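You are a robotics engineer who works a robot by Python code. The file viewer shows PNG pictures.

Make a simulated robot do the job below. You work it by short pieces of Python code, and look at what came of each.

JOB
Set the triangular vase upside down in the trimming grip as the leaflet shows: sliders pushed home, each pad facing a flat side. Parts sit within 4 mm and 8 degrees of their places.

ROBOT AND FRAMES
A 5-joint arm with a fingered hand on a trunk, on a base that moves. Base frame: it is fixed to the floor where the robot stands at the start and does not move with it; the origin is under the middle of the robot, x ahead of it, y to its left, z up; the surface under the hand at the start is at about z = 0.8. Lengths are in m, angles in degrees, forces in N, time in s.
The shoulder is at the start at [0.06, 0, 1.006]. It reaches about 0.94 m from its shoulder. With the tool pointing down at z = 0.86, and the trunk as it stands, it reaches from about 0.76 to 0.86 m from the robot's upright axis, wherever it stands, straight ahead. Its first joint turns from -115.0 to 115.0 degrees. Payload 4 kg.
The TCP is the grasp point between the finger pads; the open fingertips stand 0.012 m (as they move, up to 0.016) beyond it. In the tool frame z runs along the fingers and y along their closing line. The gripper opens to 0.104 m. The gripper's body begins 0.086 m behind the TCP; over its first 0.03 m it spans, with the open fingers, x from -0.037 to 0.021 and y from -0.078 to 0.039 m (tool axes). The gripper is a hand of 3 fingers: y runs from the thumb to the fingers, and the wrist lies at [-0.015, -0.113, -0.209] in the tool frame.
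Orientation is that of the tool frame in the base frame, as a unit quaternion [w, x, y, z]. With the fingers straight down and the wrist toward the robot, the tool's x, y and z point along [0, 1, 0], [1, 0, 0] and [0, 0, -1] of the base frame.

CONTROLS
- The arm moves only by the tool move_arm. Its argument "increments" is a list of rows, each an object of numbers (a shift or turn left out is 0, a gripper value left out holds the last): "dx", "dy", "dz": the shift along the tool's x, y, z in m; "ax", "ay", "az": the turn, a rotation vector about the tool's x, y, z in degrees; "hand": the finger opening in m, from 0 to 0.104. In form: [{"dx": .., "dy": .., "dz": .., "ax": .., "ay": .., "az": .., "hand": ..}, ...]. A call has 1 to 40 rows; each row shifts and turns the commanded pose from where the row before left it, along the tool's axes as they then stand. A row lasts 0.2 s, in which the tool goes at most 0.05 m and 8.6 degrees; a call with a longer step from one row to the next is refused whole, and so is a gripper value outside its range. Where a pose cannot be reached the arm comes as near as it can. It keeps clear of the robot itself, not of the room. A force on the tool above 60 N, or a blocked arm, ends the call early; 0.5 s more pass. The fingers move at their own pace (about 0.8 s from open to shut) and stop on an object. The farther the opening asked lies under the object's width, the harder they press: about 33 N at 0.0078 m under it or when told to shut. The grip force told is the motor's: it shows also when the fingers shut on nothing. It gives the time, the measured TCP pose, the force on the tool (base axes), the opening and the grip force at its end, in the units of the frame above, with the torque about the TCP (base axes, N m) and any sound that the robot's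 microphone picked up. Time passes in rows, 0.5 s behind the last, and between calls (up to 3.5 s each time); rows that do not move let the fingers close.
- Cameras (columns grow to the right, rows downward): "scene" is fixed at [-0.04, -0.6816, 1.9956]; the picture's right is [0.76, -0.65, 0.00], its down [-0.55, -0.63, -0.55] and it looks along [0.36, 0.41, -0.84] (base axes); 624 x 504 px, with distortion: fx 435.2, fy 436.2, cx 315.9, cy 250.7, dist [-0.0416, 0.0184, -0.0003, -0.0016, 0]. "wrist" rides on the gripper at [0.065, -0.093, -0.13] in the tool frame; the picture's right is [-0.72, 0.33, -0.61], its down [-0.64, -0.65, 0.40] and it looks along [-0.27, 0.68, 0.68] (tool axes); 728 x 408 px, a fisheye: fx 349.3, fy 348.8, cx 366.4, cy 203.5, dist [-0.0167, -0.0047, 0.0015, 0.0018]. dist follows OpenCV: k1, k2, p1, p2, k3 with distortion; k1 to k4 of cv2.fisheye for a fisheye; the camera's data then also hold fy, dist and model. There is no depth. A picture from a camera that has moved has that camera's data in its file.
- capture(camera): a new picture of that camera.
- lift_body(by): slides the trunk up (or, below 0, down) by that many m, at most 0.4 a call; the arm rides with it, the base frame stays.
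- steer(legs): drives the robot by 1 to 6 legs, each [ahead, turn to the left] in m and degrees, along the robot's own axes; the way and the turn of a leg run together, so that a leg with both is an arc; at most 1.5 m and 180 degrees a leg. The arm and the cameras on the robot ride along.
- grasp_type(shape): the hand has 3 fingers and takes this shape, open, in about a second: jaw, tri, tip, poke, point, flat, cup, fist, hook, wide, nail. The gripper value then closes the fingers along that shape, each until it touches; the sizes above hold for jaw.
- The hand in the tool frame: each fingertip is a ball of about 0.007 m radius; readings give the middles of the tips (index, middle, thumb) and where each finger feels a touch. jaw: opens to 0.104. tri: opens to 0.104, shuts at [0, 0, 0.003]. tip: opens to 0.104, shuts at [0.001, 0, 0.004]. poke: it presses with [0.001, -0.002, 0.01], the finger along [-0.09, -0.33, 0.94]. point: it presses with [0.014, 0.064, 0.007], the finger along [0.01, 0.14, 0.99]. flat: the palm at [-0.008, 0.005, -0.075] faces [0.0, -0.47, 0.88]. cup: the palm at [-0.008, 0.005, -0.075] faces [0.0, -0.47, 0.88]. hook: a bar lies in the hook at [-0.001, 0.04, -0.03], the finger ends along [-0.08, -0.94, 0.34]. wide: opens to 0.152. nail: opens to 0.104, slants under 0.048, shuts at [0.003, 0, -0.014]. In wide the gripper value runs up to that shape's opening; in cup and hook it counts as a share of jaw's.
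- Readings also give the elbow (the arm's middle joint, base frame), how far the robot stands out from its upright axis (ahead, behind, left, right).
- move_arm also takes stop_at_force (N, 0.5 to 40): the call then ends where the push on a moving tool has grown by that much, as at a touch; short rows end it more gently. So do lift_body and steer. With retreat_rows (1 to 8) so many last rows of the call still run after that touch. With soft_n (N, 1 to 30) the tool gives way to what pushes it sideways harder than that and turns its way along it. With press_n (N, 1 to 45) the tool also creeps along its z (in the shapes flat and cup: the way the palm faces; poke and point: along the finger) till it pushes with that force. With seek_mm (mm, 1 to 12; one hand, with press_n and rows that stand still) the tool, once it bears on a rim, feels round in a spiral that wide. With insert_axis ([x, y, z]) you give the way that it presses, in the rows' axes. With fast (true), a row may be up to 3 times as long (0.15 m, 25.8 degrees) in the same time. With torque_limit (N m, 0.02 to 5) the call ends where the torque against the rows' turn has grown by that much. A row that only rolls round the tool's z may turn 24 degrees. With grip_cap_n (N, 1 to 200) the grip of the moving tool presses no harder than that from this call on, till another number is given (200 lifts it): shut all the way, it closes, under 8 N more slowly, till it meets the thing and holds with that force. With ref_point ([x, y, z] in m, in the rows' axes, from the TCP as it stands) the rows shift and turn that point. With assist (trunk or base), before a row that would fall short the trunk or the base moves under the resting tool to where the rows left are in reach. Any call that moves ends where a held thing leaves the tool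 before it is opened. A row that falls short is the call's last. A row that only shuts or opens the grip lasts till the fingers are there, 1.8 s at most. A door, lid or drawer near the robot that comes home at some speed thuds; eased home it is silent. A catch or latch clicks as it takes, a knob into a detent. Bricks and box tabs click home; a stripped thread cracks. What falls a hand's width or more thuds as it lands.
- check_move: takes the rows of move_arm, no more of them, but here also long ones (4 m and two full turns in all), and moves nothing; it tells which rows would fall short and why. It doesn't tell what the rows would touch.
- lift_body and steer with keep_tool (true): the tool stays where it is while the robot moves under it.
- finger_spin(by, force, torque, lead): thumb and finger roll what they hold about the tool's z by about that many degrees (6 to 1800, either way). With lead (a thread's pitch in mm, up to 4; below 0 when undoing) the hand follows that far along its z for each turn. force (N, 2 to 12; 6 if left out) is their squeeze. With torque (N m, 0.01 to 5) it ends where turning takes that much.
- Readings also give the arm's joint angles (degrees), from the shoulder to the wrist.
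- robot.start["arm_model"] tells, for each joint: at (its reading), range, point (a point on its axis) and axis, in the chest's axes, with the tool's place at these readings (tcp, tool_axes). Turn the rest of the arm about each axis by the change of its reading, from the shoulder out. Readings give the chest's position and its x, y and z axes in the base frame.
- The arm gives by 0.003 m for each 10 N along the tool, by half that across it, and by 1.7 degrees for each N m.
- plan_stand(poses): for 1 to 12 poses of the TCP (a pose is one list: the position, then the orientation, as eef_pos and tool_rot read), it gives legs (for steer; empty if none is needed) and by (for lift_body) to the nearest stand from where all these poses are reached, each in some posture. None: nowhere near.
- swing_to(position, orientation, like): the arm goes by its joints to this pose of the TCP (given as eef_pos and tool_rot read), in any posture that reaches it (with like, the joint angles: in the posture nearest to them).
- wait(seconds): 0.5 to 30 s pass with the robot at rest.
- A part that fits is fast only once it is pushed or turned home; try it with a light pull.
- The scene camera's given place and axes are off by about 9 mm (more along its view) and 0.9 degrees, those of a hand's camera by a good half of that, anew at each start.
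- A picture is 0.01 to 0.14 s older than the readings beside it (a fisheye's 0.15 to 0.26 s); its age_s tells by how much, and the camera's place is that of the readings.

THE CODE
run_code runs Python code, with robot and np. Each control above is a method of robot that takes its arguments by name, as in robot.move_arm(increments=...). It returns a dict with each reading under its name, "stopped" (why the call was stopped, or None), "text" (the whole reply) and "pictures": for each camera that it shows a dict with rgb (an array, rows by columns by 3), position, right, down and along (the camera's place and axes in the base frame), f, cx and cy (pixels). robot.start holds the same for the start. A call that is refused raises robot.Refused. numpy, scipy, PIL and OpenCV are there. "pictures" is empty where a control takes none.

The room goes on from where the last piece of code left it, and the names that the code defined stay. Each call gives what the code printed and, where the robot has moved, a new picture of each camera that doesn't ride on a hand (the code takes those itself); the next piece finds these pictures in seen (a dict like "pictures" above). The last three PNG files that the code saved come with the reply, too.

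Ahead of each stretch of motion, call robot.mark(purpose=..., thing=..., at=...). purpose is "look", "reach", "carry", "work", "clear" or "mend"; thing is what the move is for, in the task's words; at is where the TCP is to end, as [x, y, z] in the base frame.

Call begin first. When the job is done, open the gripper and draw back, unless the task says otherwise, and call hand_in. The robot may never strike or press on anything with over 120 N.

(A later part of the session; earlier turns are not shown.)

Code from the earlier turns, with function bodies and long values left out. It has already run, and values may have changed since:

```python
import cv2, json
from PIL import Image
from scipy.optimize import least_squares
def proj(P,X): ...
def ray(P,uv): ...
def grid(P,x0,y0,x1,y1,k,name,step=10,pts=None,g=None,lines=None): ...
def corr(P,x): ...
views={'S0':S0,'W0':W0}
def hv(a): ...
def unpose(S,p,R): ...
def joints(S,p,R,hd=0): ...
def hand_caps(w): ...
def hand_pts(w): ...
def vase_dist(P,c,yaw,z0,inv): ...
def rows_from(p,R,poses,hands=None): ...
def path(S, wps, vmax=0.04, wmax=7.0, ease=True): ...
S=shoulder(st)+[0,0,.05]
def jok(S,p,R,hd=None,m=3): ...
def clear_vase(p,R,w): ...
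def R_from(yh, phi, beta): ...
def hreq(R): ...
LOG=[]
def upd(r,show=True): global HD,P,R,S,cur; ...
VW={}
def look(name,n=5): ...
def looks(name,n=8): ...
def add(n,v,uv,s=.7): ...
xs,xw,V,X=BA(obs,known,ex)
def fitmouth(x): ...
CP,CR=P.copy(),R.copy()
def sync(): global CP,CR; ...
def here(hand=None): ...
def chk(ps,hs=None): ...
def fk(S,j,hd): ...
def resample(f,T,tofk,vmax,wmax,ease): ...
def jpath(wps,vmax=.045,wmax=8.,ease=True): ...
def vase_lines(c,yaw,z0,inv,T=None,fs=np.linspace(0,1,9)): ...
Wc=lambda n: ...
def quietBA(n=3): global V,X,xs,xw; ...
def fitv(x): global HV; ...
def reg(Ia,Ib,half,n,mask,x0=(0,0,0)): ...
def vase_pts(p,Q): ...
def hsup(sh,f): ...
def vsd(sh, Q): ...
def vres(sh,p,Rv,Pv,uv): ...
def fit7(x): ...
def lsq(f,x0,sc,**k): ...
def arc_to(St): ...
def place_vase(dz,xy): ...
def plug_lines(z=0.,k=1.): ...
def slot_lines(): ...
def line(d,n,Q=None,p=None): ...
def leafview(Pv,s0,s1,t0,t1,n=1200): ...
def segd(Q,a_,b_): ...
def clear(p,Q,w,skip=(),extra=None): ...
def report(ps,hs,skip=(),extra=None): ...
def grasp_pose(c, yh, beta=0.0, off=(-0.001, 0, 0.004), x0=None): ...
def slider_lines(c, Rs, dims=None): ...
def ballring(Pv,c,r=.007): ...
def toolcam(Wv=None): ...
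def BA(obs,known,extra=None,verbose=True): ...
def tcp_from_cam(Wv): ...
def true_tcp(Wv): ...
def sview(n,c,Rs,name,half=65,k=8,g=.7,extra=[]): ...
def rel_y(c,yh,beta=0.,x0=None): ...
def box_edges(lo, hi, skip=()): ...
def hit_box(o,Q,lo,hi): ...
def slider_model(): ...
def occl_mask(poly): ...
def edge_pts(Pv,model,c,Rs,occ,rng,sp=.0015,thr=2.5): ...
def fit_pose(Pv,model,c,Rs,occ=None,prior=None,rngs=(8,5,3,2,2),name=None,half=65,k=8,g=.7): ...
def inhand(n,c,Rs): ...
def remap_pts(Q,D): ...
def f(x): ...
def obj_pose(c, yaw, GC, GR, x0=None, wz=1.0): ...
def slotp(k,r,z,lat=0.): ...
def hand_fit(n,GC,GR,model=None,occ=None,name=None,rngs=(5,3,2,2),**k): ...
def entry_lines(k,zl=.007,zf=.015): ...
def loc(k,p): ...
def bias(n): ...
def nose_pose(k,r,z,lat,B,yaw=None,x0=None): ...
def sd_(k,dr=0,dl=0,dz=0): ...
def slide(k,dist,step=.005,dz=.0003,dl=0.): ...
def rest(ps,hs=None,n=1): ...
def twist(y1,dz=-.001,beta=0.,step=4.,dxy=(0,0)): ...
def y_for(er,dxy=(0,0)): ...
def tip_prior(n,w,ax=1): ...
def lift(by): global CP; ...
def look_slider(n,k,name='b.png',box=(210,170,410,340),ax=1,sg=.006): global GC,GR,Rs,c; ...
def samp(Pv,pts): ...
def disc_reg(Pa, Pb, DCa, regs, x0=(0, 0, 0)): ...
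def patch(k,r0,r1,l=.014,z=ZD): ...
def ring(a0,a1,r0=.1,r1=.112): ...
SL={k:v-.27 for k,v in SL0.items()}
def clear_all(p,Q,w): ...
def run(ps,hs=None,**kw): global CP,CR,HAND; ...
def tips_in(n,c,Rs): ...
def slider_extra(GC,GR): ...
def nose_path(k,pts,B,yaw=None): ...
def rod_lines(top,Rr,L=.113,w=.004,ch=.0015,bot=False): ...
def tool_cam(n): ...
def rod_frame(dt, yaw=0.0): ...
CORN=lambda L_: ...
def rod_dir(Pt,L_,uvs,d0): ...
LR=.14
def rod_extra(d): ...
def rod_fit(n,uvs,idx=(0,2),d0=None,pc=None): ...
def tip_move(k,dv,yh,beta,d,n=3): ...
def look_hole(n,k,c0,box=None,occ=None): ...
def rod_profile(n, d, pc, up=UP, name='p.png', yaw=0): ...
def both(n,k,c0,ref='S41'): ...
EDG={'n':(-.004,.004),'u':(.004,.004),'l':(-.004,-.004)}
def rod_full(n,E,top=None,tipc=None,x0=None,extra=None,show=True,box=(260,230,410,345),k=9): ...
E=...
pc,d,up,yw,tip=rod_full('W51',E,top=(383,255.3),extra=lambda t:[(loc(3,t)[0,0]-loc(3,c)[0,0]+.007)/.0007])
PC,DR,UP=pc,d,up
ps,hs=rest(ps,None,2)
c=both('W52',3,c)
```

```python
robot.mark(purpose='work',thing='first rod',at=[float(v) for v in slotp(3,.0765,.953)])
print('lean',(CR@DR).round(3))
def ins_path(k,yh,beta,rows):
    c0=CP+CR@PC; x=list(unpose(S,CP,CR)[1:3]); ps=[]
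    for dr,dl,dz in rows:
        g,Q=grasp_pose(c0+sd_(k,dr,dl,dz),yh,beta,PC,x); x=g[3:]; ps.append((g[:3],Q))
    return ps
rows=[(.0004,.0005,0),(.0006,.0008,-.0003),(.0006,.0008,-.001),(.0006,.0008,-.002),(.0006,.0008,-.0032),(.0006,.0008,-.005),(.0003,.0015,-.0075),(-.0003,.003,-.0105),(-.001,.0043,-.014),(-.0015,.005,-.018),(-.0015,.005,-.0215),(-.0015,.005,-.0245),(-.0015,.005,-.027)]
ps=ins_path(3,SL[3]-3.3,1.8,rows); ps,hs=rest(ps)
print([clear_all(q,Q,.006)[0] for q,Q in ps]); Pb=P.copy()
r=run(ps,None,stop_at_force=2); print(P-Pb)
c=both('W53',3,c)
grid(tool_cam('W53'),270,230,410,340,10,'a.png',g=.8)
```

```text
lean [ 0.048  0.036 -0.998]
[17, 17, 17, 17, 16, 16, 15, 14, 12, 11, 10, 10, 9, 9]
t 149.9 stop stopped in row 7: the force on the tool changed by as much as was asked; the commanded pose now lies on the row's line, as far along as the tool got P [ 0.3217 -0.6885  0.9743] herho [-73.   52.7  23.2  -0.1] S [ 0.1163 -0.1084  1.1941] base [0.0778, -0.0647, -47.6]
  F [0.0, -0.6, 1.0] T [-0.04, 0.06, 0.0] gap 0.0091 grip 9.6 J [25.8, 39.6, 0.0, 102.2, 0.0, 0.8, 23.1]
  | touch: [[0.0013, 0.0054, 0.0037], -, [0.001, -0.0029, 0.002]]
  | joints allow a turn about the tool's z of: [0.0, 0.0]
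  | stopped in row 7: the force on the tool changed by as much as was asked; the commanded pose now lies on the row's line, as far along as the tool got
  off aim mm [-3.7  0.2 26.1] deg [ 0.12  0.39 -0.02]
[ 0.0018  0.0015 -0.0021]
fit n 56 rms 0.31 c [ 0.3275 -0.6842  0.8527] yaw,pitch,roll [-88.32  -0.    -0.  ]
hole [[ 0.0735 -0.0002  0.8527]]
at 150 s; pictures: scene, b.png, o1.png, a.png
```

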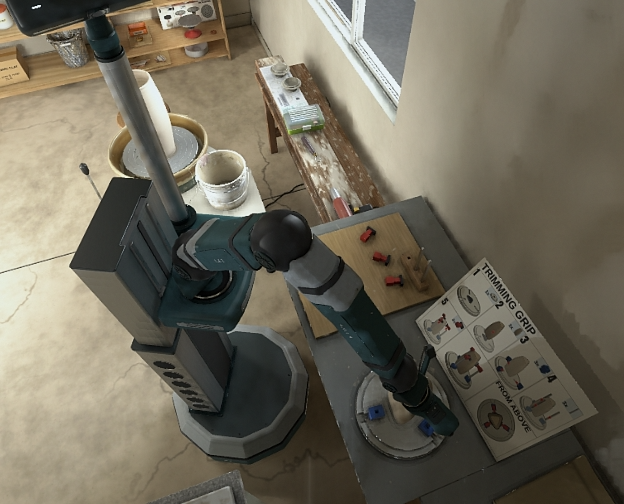

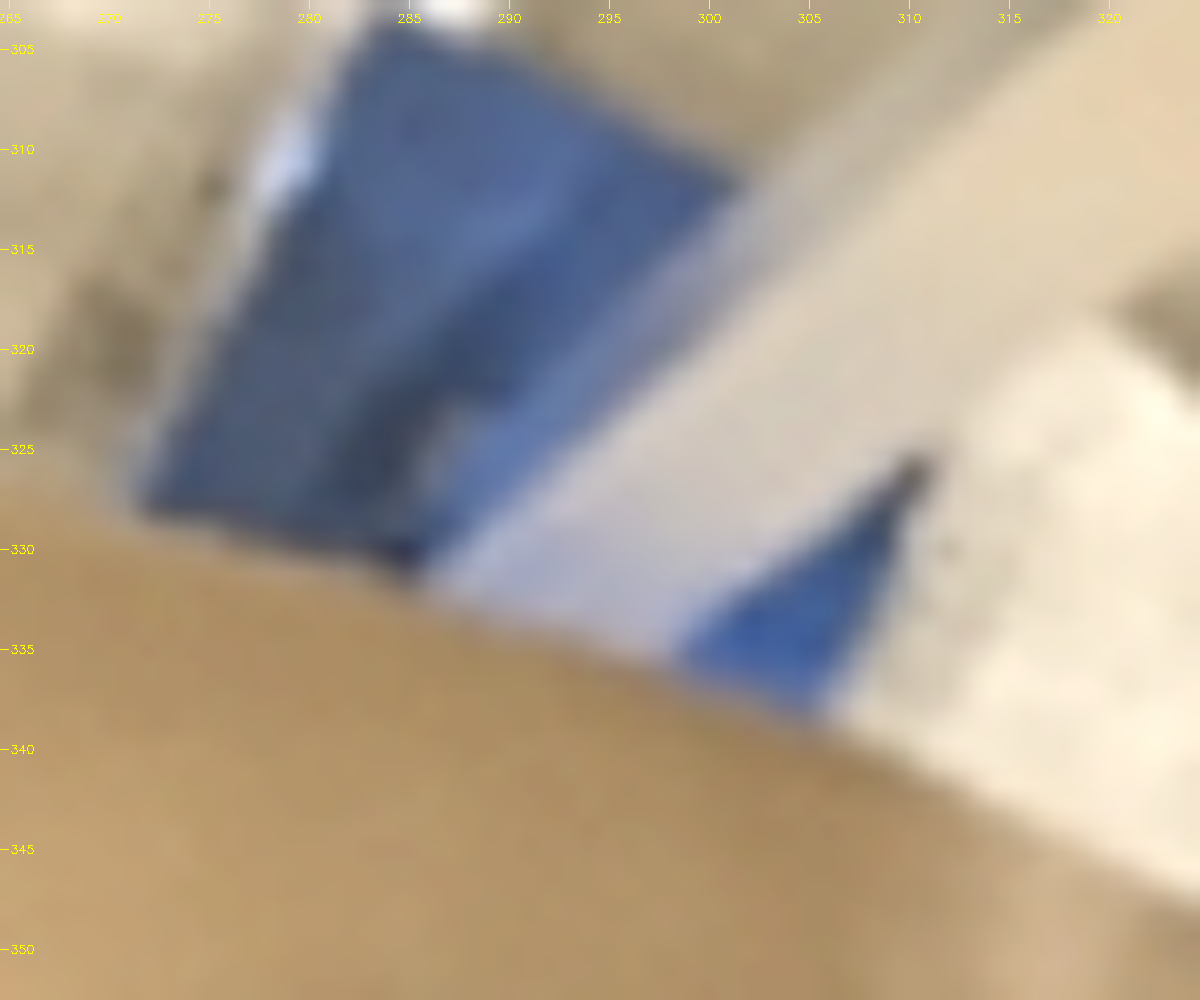

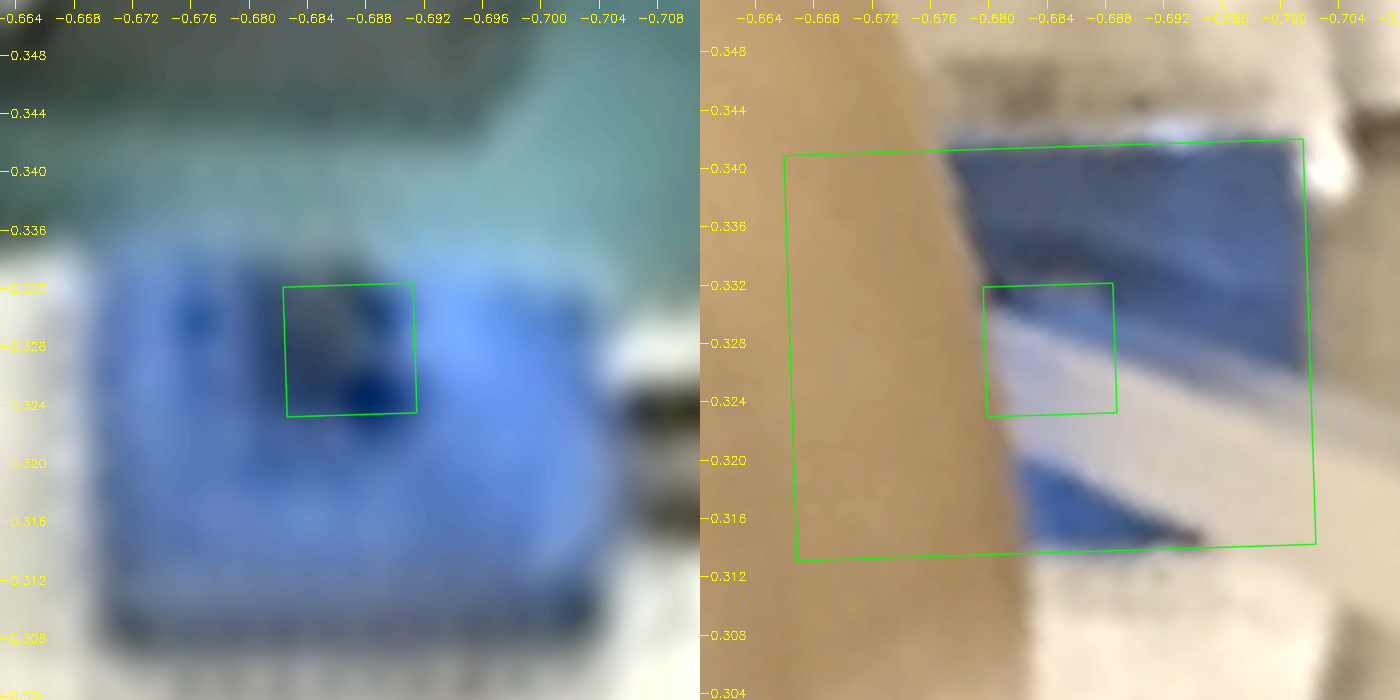

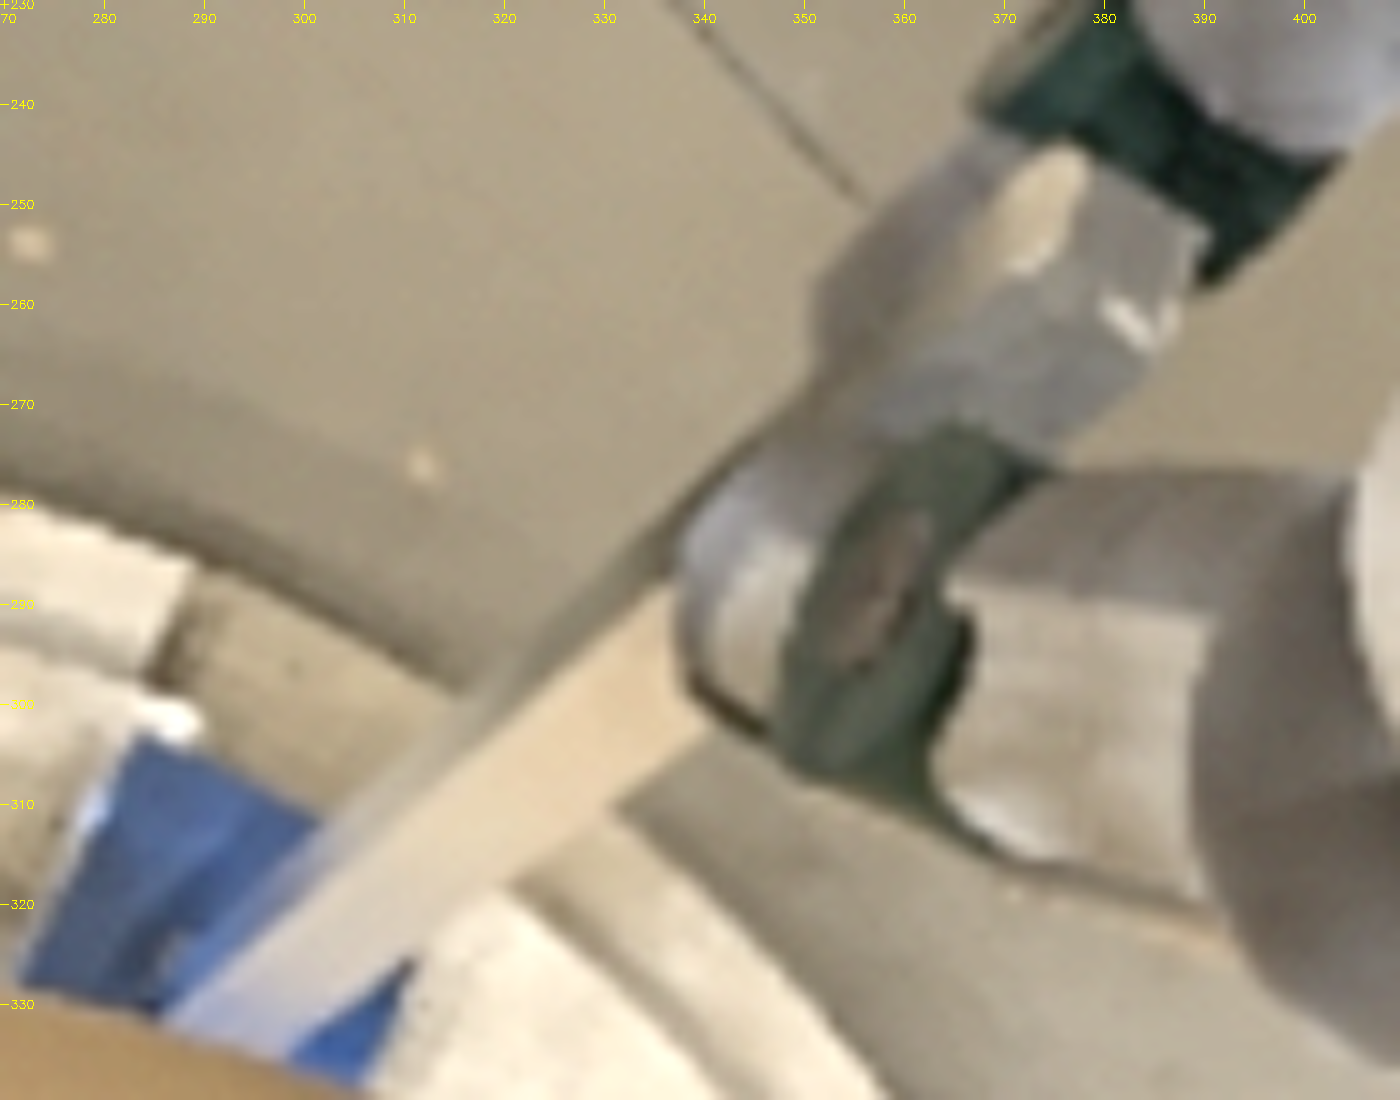

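```python
def rel_motion(na,nb,zf=None):
    # true camera motion between two wrist views from tracked background points (table / disc plane)
    A=Wc(na); Bv=Wc(nb); ga=cv2.cvtColor(A['rgb'],cv2.COLOR_RGB2GRAY); gb=cv2.cvtColor(Bv['rgb'],cv2.COLOR_RGB2GRAY)
    return ga,gb
a=views['W52']['rgb']; b=views['W53']['rgb']
d_=np.clip(128+3*(b.astype(float)/b.mean()-a.astype(float)/a.mean())*a.mean(),0,255).astype(np.uint8)
Image.fromarray(d_[200:400,200:480]).resize((1400,1000),Image.BICUBIC).save('d.png')
for n in('W51','W52','W53'):
    p_,Q_=tcp_from_cam(views[n]); print(n,p_,np.round(unpose(S,p_,Q_),2),views[n]['tips'][[0,2]].tolist())
a=corr(VW['SW52'],xs); b=corr(VW['SW53'],xs)
grid(a,408,405,448,440,20,'a.png',g=.8,step=5); grid(b,408,405,448,440,20,'b.png',g=.8,step=5)
Image.fromarray(np.hstack([np.array(Image.open('a.png')),np.array(Image.open('b.png'))])).save('c.png')
for l in LOG[-8:]: print(l['clock'],l['joint angles'],l['finger_gap'],l['finger_force'],l['fingertips'][0],l['fingertips'][2])
```

```text
W51 [ 0.3256 -0.6843  0.9736] [-72.42  55.04  19.56  -0.1 ] [[0.0012, 0.0088, 0.0028], [0.0002, -0.0081, 0.0018]]
W52 [ 0.321  -0.6879  0.9758] [-73.06  52.59  23.28  -0.2 ] [[0.0012, 0.0088, 0.0028], [0.0002, -0.0081, 0.0018]]
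W53 [ 0.3212 -0.6871  0.9745] [-73.02  52.6   23.29  -0.2 ] [[0.0012, 0.0088, 0.0028], [0.0013, -0.0079, 0.0018]]
138.3 [26.1, 39.1, 0.0, 99.6, 0.0, 6.8, 18.0] 0.0101 5.1 [0.0004, 0.0102, 0.0026] [0.0008, -0.0108, 0.0018]
139.3 [25.2, 39.5, 0.0, 99.0, 0.0, 7.0, 18.3] 0.0101 5.2 [0.0004, 0.0102, 0.0026] [0.0008, -0.0108, 0.0018]
141.8 [25.2, 39.4, 0.0, 99.1, 0.0, 7.0, 18.3] 0.0101 5.3 [0.0004, 0.0102, 0.0026] [0.0008, -0.0108, 0.0018]
143.2 [25.9, 39.3, 0.0, 99.7, 0.0, 6.4, 18.6] 0.0101 5.4 [0.0004, 0.0102, 0.0026] [0.0008, -0.0108, 0.0018]
145.0 [25.1, 39.7, 0.0, 100.8, 0.0, 4.5, 19.4] 0.0116 5.0 [0.0004, 0.0102, 0.0026] [-0.0002, -0.0087, 0.0017]
146.3 [25.1, 39.8, 0.0, 100.3, 0.0, 4.9, 19.4] 0.0101 10.0 [0.0012, 0.0088, 0.0028] [0.0002, -0.0081, 0.0018]
148.0 [25.8, 39.3, 0.0, 102.3, 0.0, 1.1, 23.1] 0.0101 10.6 [0.0012, 0.0088, 0.0028] [0.0002, -0.0081, 0.0018]
149.9 [25.8, 39.6, 0.0, 102.2, 0.0, 0.8, 23.1] 0.0091 9.6 [0.0012, 0.0088, 0.0028] [0.0013, -0.0079, 0.0018]
at 150 s; pictures: a.png, b.png, c.png
```

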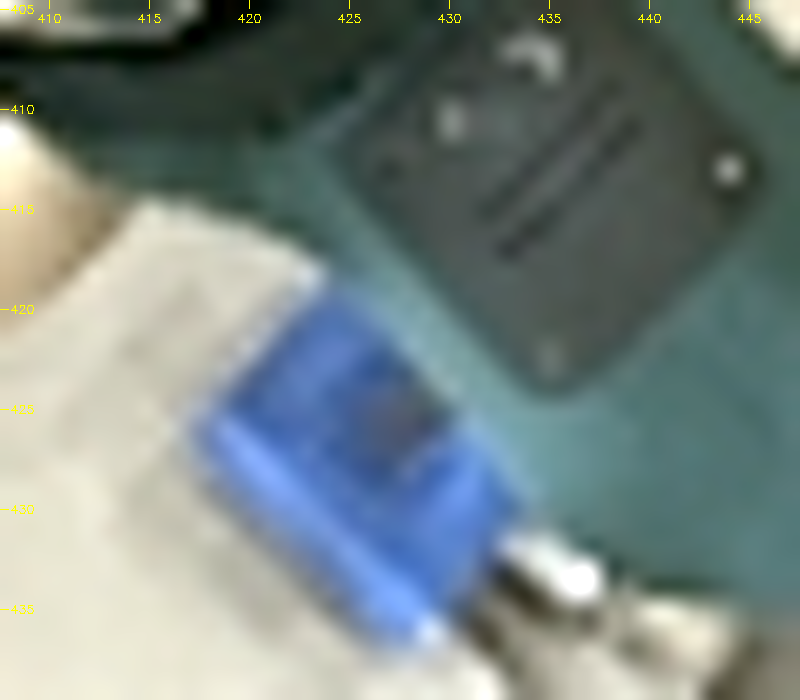

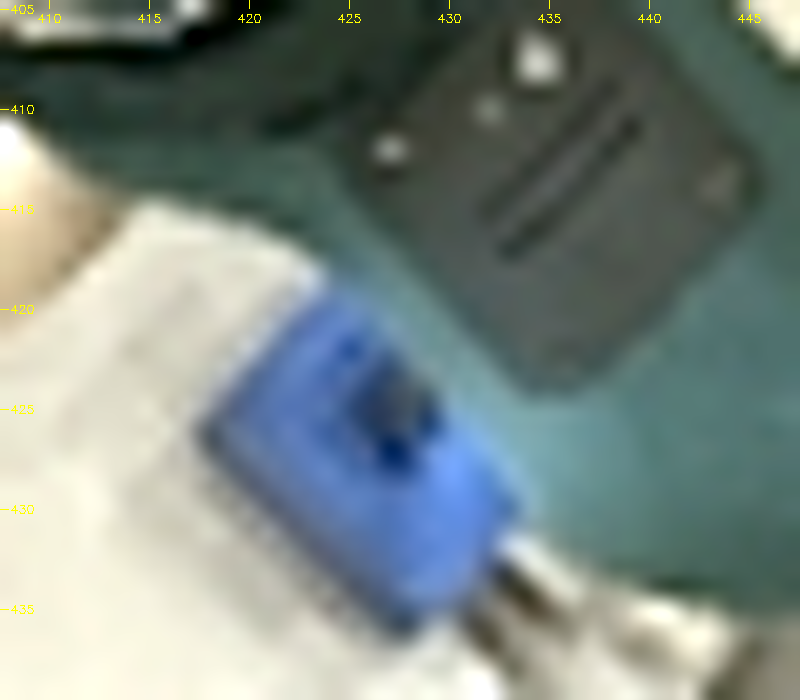

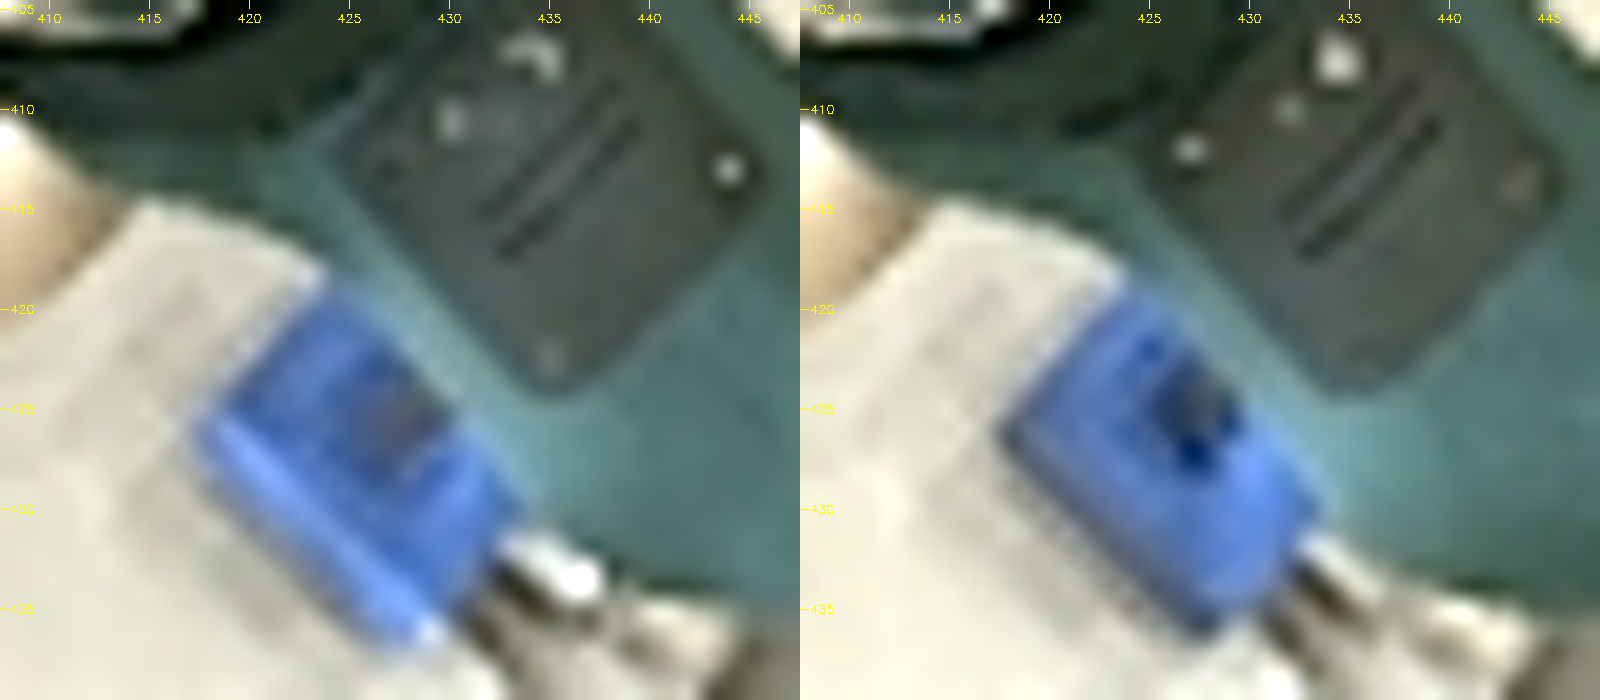

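```python
robot.mark(purpose='mend',thing='first rod',at=[float(v) for v in slotp(3,.0765,.976)])
rows=[(0,.002,0),(0,.0048,0),(0,.0055,.0005),(.001,.0058,.002),(.0022,.0062,.0025),(.0025,.0062,.0025)]
ps=ins_path(3,SL[3]-3.3,1.8,rows); ps,hs=rest(ps,None,3)
r=run(ps[:3],[0.]*3) if False else None
r=run(ps,[0.]*len(ps),grip_cap_n=20)
c=both('W54',3,c)
grid(tool_cam('W54'),270,230,410,345,10,'a.png',g=.8); print(cur['fingertips'])
```

```text
t 151.9 stop None P [ 0.3272 -0.6923  0.9753] herho [-72.7  52.2  23.8  -0.1] S [ 0.1164 -0.1085  1.1942] base [0.0778, -0.0647, -47.6]
  F [-0.9, 0.0, -0.5] T [-0.01, 0.01, -0.05] gap 0.0066 grip 19.7 J [25.4, 39.8, 0.0, 101.6, 0.0, 0.9, 23.6]
  | mean force: [-0.16, -0.08, -0.7]
  | touch: [[0.0014, 0.0051, 0.0032], -, [0.0014, -0.0027, 0.0024]]
  | joints allow a turn about the tool's z of: [0.0, 0.0]
  off aim mm [-0.8 -1.5 -1.5] deg [-0.22  0.06 -0.06]
fit n 59 rms 0.32 c [ 0.3288 -0.6848  0.8527] yaw,pitch,roll [-88.01   0.     0.  ]
hole [[0.0742 0.0011 0.8527]]
[[0.0009, 0.0081, 0.0033], [-0.0086, -0.0031, -0.0576], [0.001, -0.007, 0.0021]]
at 152 s; pictures: scene, b.png, o1.png, a.png
```

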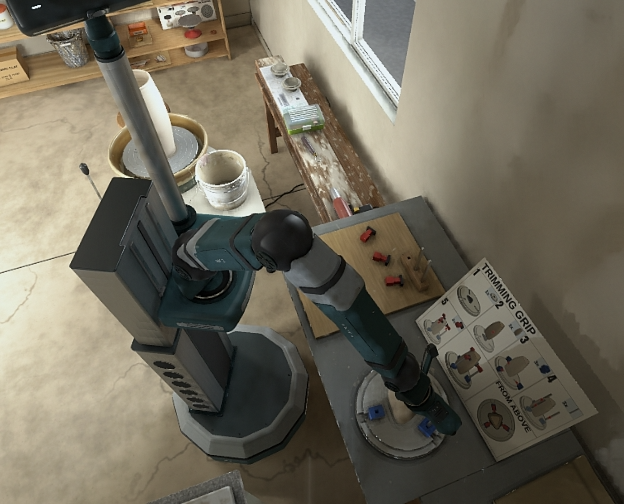

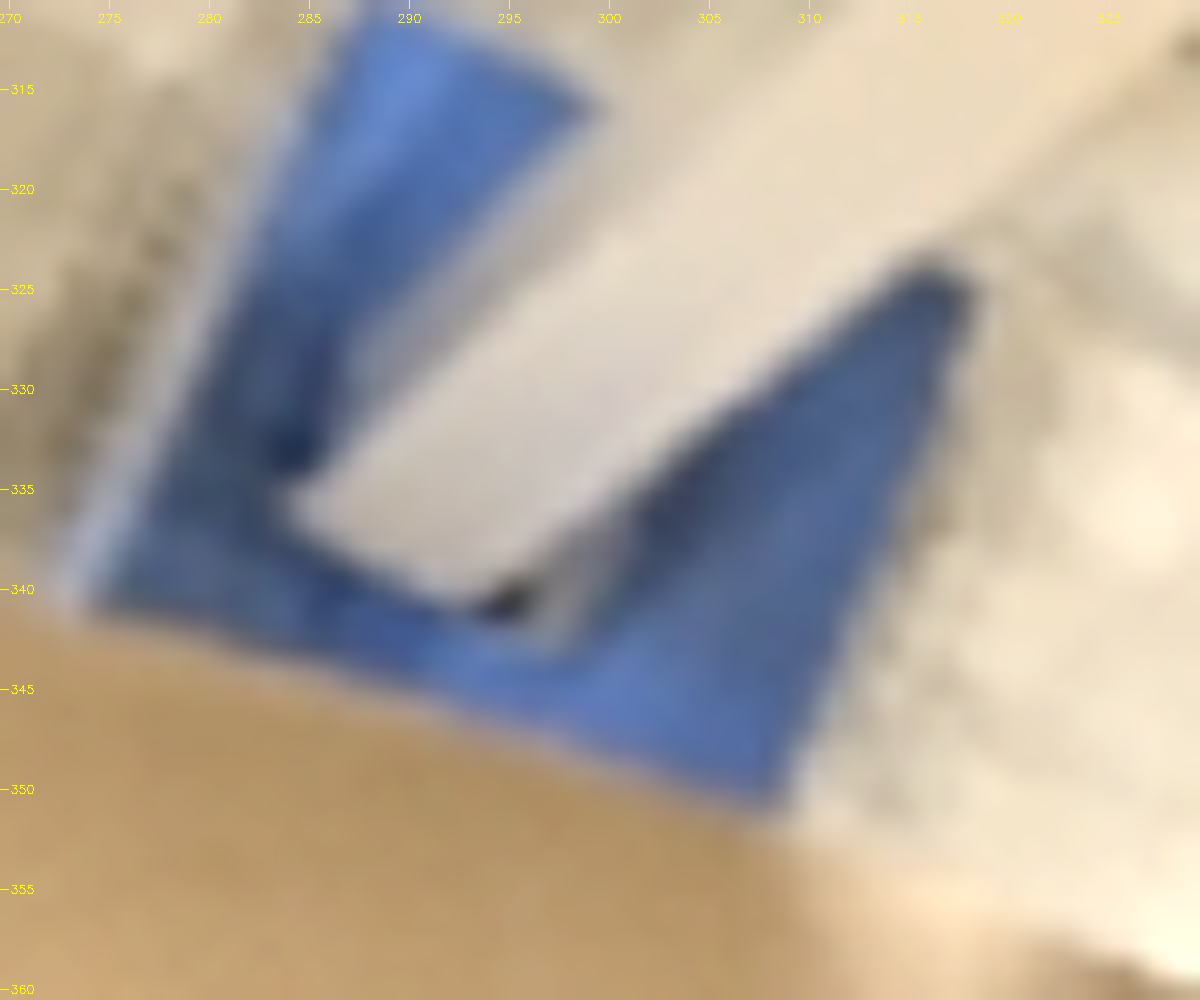

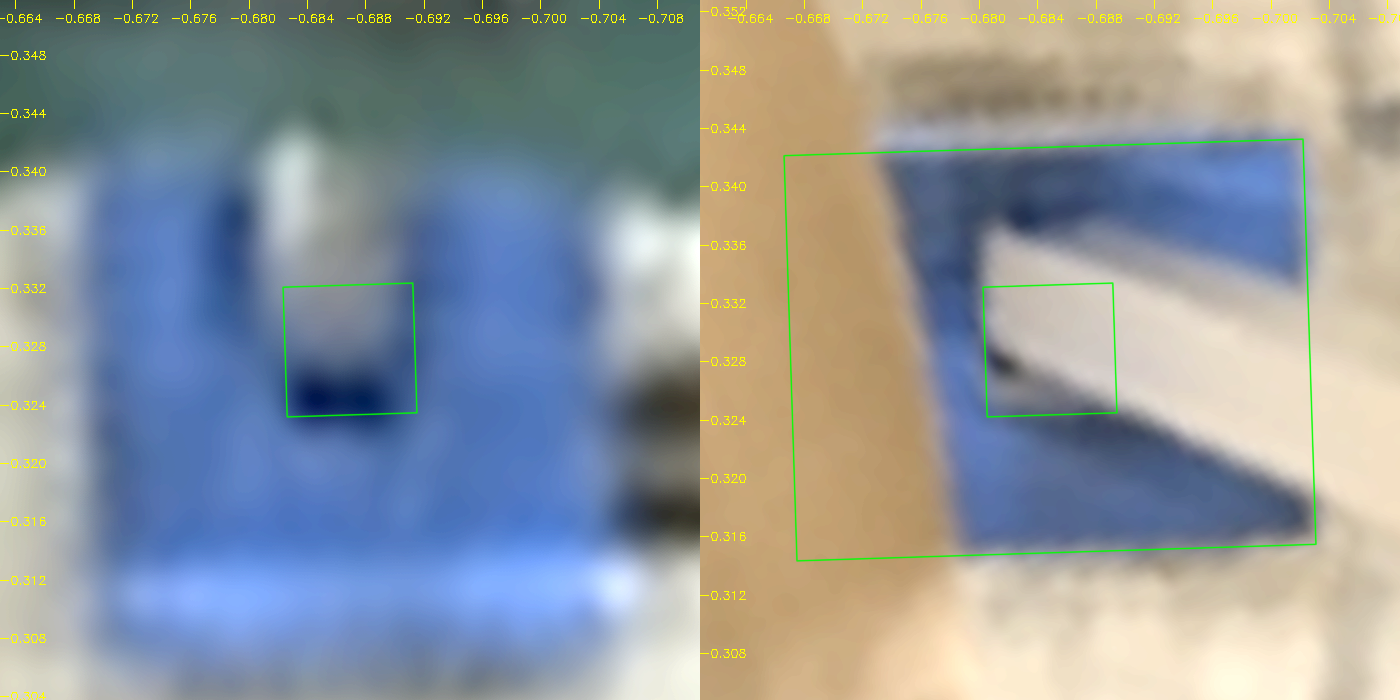

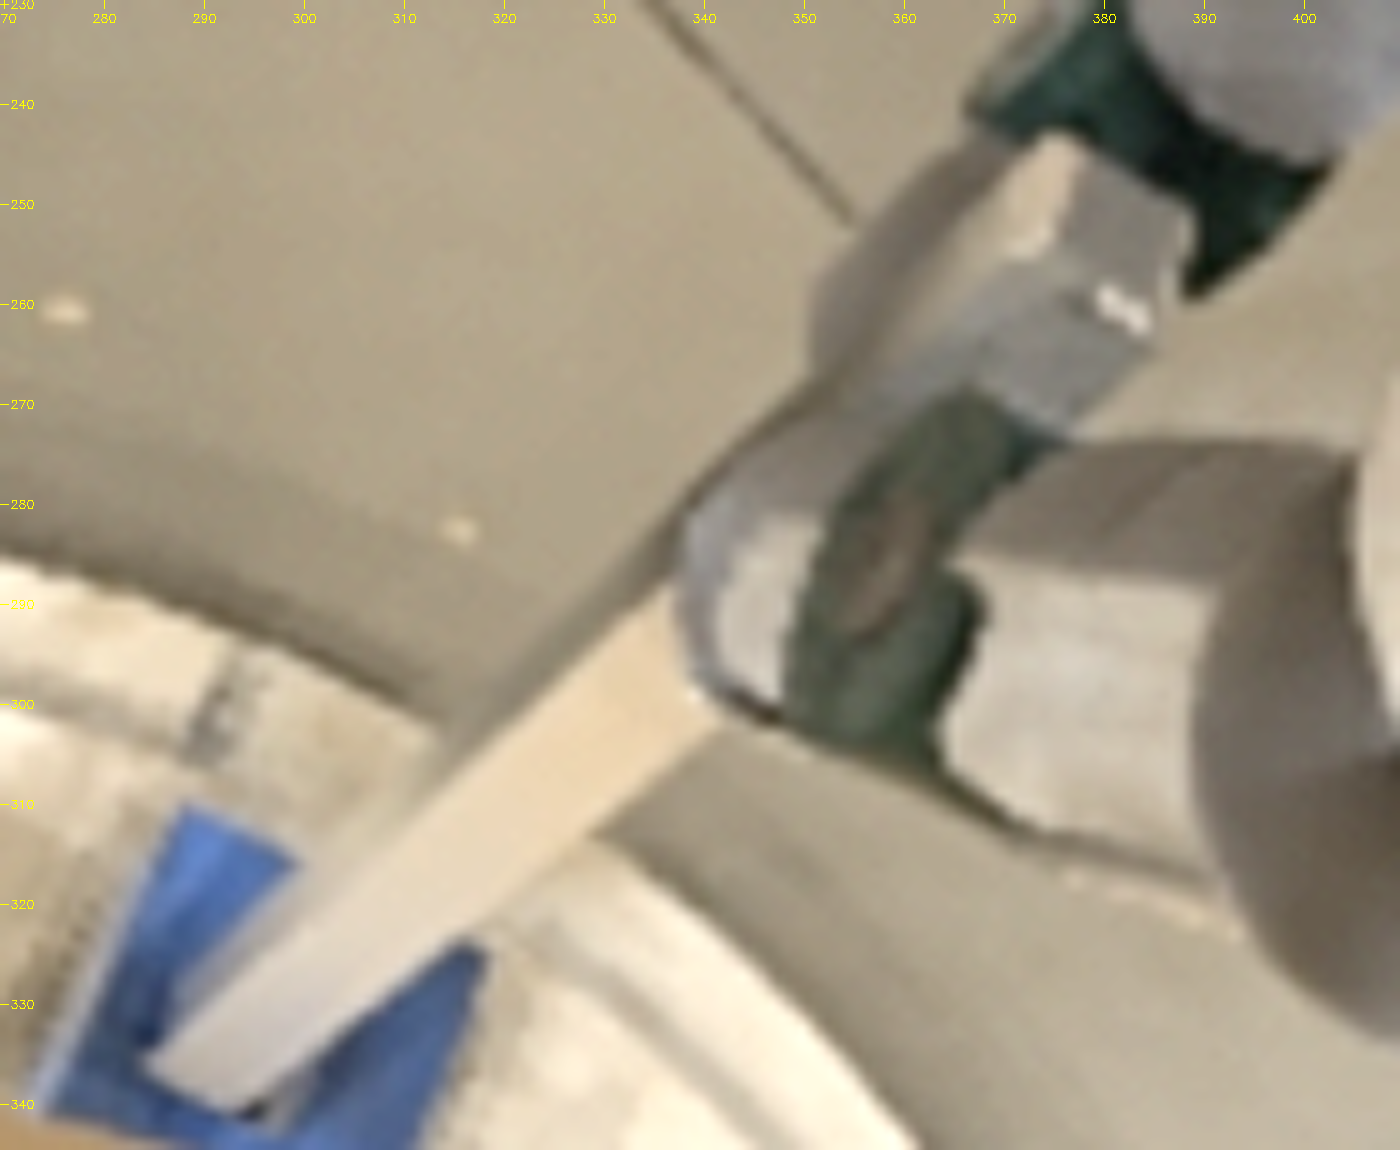

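```python
E={'u':[(299.5,316),(287.5,326.7),(320,297),(350,269),(373,243.3)],'n':[(285.5,334.3),(300,321.3),(320,303.3),(336.5,288.3)],'l':[(294,339.5),(305,330.7),(315,323.4),(329,312.5),(342,301.7)]}
pc,d,up,yw,tip=rod_full('W54',E,top=(381.7,253),tipc={'n':(283,335.8),'l':(292.3,340.8),'u':(286.7,327.3)},x0=[1.5,.6,-12,-2,3,22],box=(260,230,410,350)); print((loc(3,tip)-loc(3,c))*1e3)
Pv=Wc('W54'); v=Pv['position']-c; print('camera slope (r,lat)',(loc(3,Pv['position'])-loc(3,c))[0,:2]/v[2])
```

```text
pc,tilt,yaw,up [  1.51   0.61 -11.98  -2.74   3.07  22.  ] rms 0.81 base dir [ 0.041  0.074 -0.996] yaw base -88.3
[[-1.703   5.543   2.8258]]
camera slope (r,lat) [-0.3016  0.1402]
at 152 s; pictures: a.png
```

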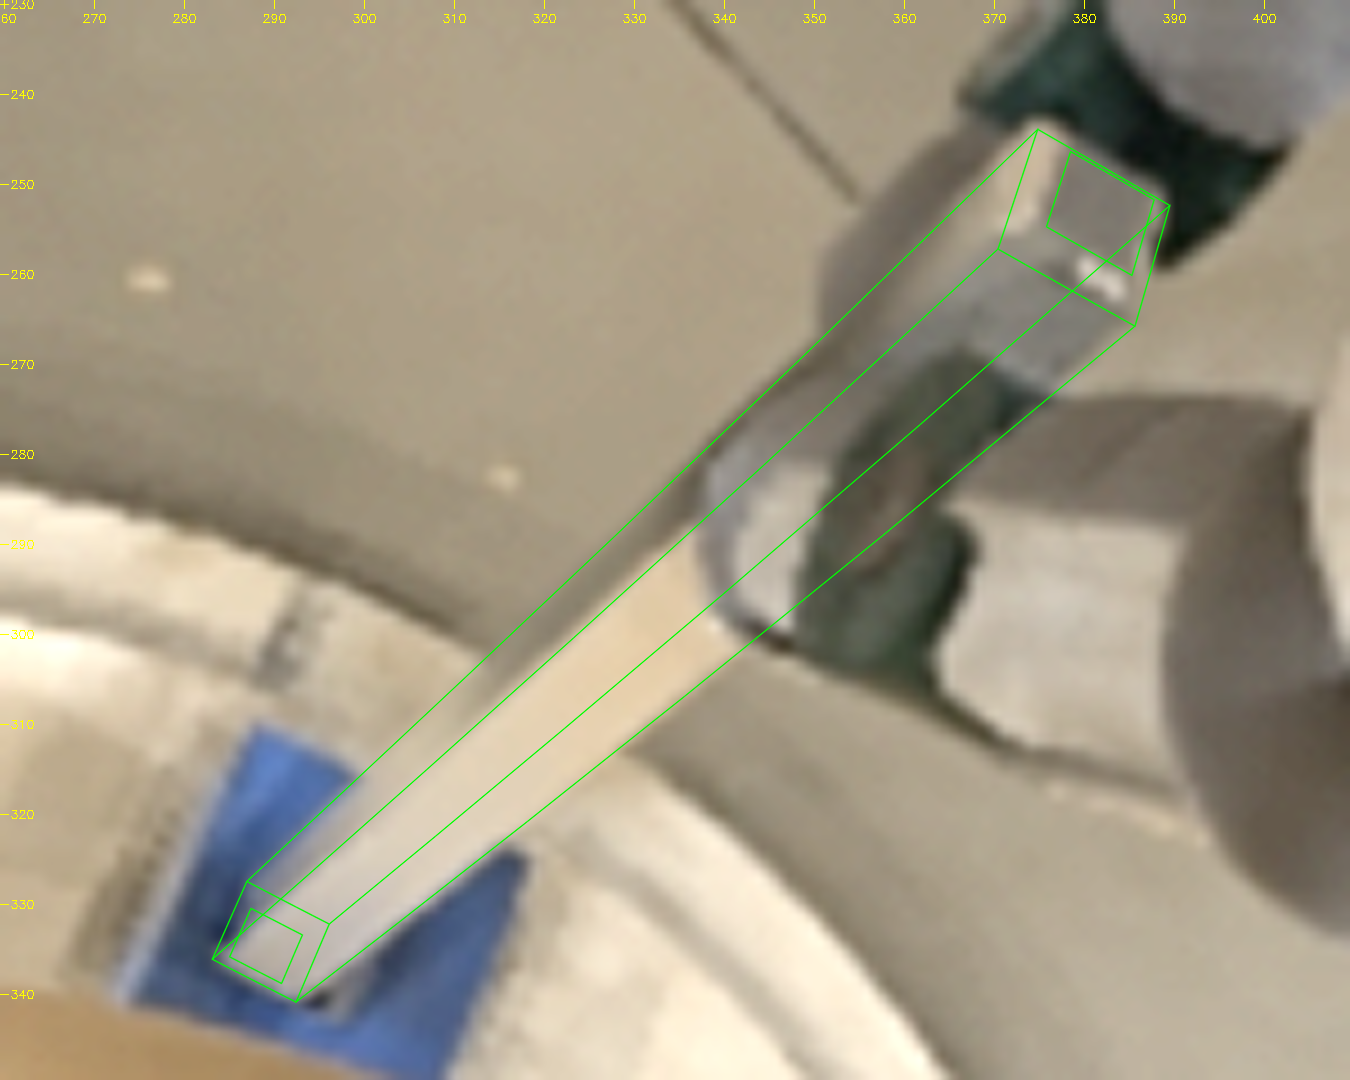

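```python
PC,DR,UP=pc,d,up; LP=LR-UP
ps=tip_move(3,(.0014,-.005,0),SL[3]-3.3,1.8,DR,5); ps,hs=rest(ps,None,3)
r=run(ps,None)
c=both('W55',3,c)
```

```text
t 153.6 stop None P [ 0.3235 -0.693   0.9752] herho [-73.   52.7  23.3  -0.1] S [ 0.1164 -0.1086  1.1942] base [0.0778, -0.0647, -47.6]
  F [0.1, -0.6, -0.8] T [0.01, 0.02, -0.03] gap 0.0066 grip 20.1 J [25.7, 39.9, 0.0, 101.2, 0.0, 1.6, 23.1]
  | mean force: [-0.19, -0.02, -0.34]
  | touch: [[0.0006, 0.0047, 0.0035], -, [0.0008, -0.0036, 0.002]]
  | joints allow a turn about the tool's z of: [0.0, 0.0]
  off aim mm [-0.2 -0.6 -1.6] deg [ 0.12  0.19 -0.02]
fit n 71 rms 0.39 c [ 0.3271 -0.6851  0.8527] yaw,pitch,roll [-88.14   0.     0.  ]
hole [[ 0.0744 -0.0006  0.8527]]
at 154 s; pictures: scene, f.png, b.png, o1.png
```

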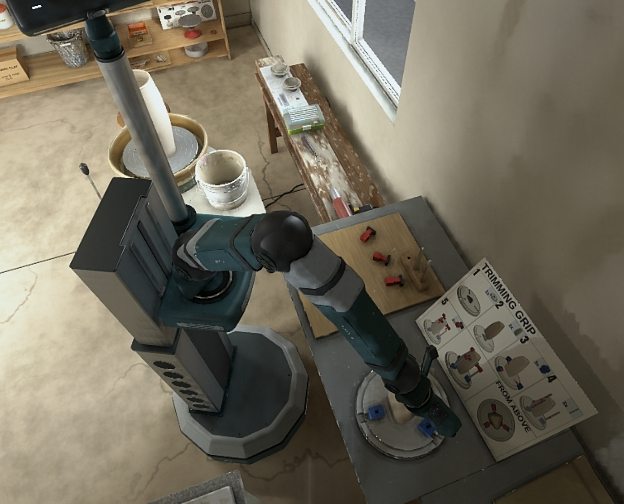

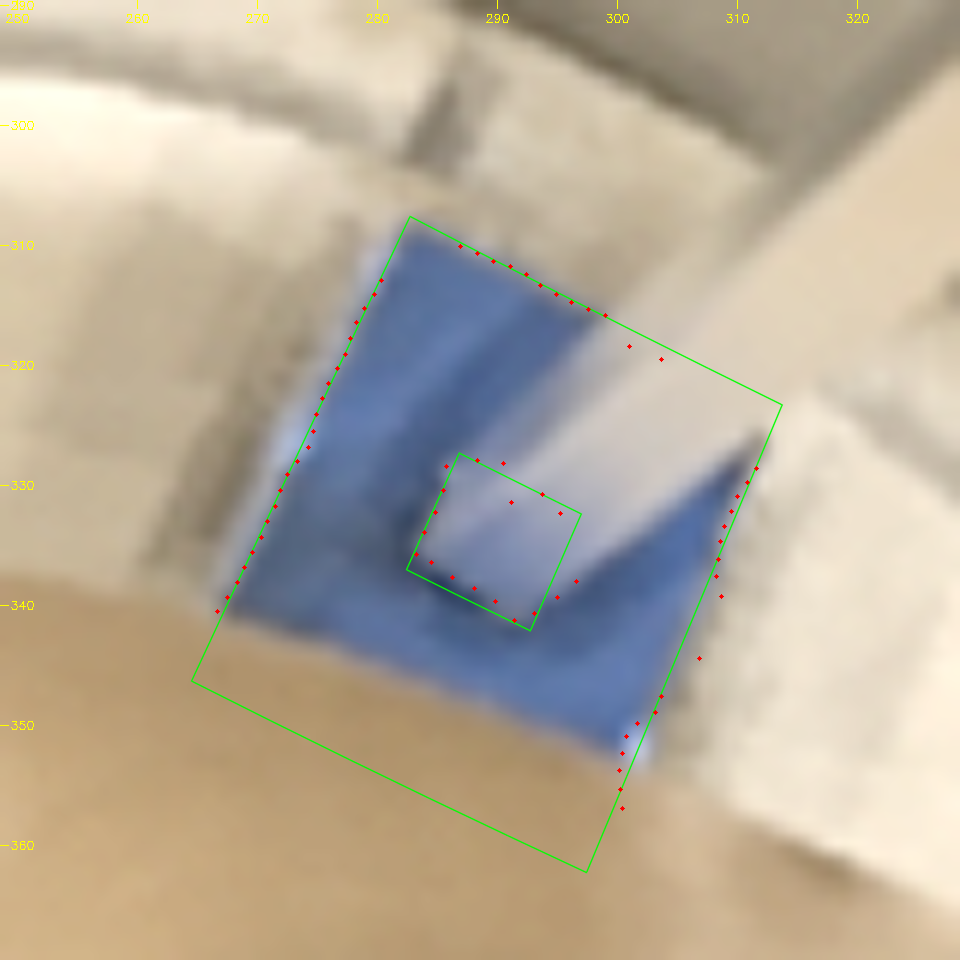

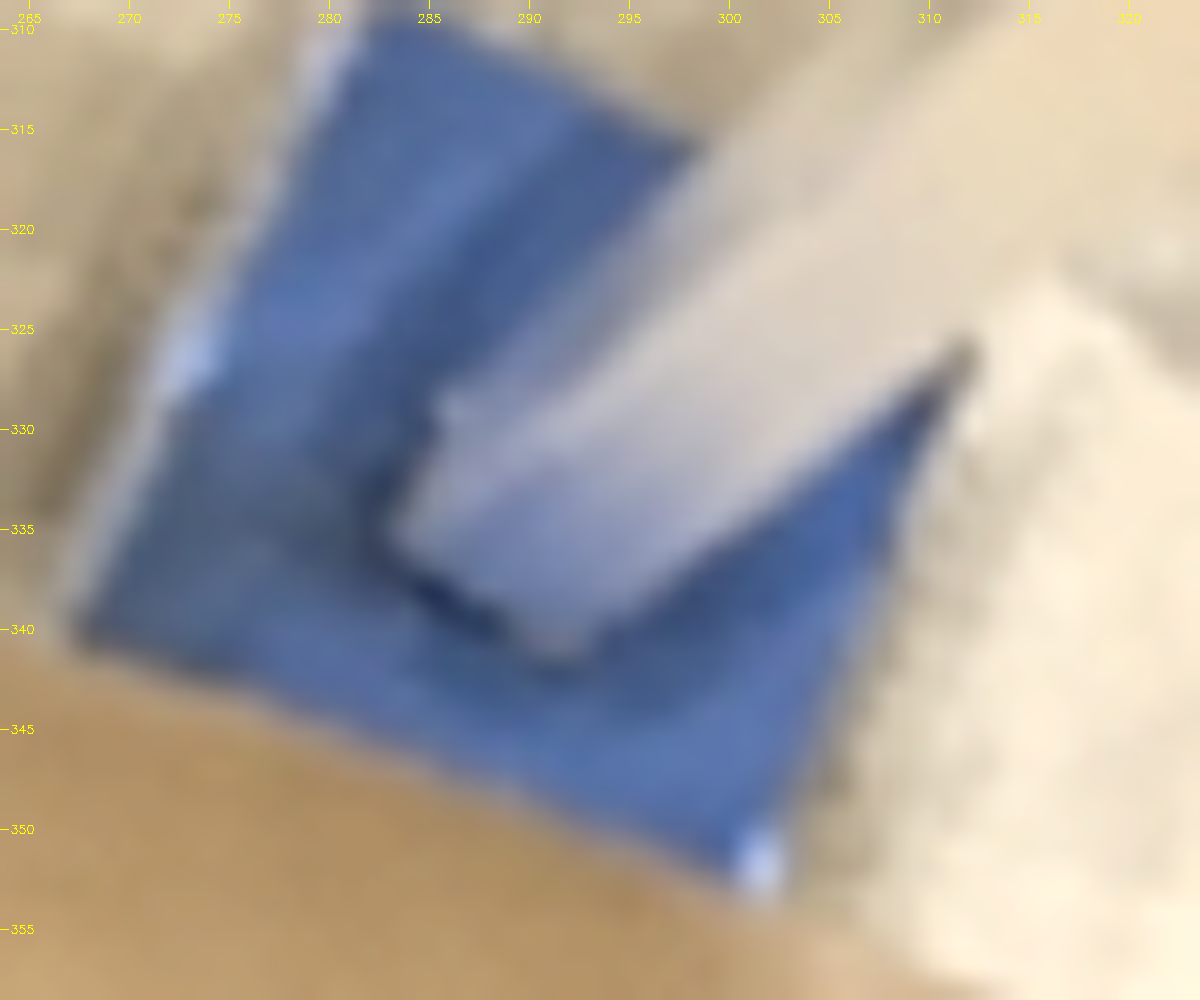

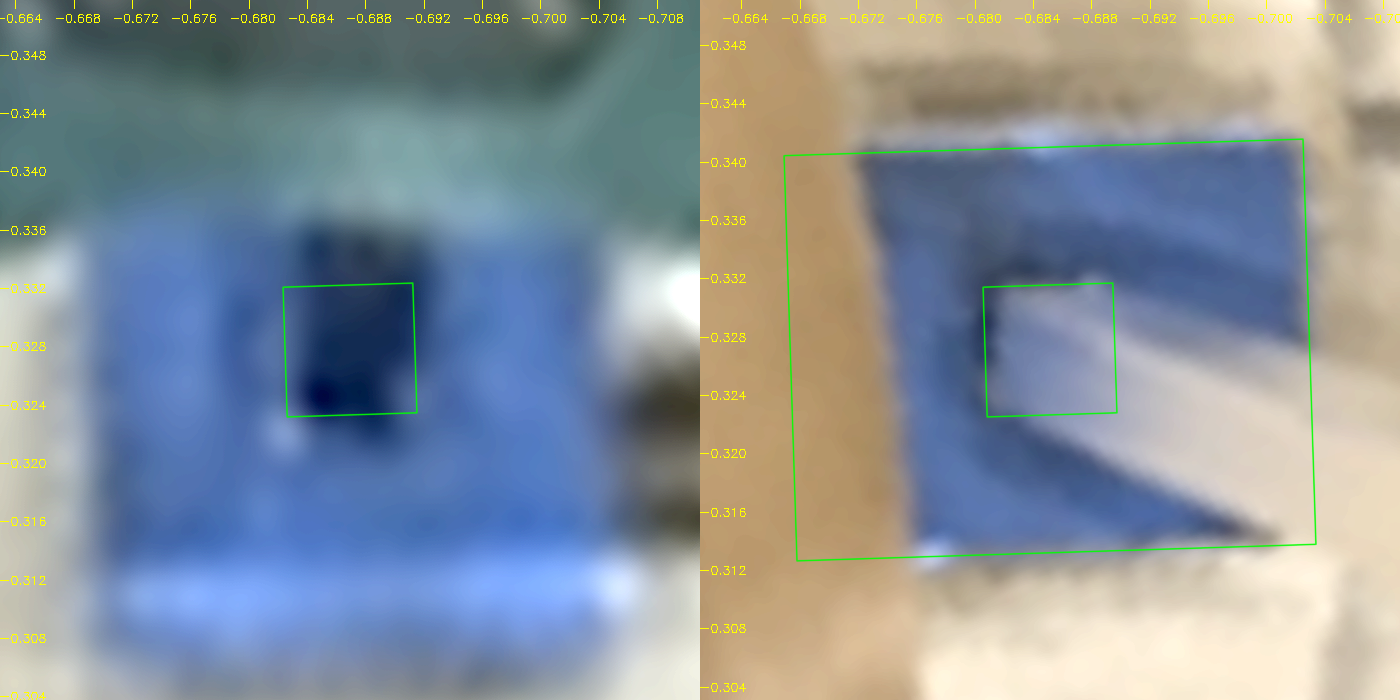

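```python
robot.mark(purpose='work',thing='first rod',at=[float(v) for v in slotp(3,.0765,.955)])
def trunk(by,**kw):
    global CP
    s0=S[2]; r=upd(robot.lift_body(by=by,**kw)); print('trunk moved %.4f'%(S[2]-s0)); CP=CP+[0,0,(S[2]-s0) if r['stopped'] else by]; print('  vs tracked',((P-CP)*1e3).round(1)); return r
r=trunk(-.006,stop_at_force=2)
c=both('W56',3,c)
grid(tool_cam('W56'),270,230,410,345,10,'a.png',g=.8)
```

```text
t 154.5 stop None P [ 0.3233 -0.6947  0.969 ] herho [-73.2  52.7  23.2  -0.1] S [ 0.1171 -0.1087  1.1917] base [0.0778, -0.0647, -47.6]
  F [0.8, 0.1, -1.1] T [0.01, 0.01, 0.02] gap 0.0066 grip 19.8 J [25.8, 40.3, 0.0, 101.1, 0.0, 1.3, 23.1]
  | touch: [[0.0009, 0.0052, 0.0028], -, [0.0007, -0.0029, 0.0022]]
trunk moved -0.0025
  vs tracked [-0.4 -2.3 -1.8]
fit n 70 rms 0.33 c [ 0.3288 -0.6839  0.8527] yaw,pitch,roll [-88.12   0.     0.  ]
hole [[0.0732 0.0011 0.8527]]
at 154 s; pictures: scene, b.png, o1.png, a.png
```

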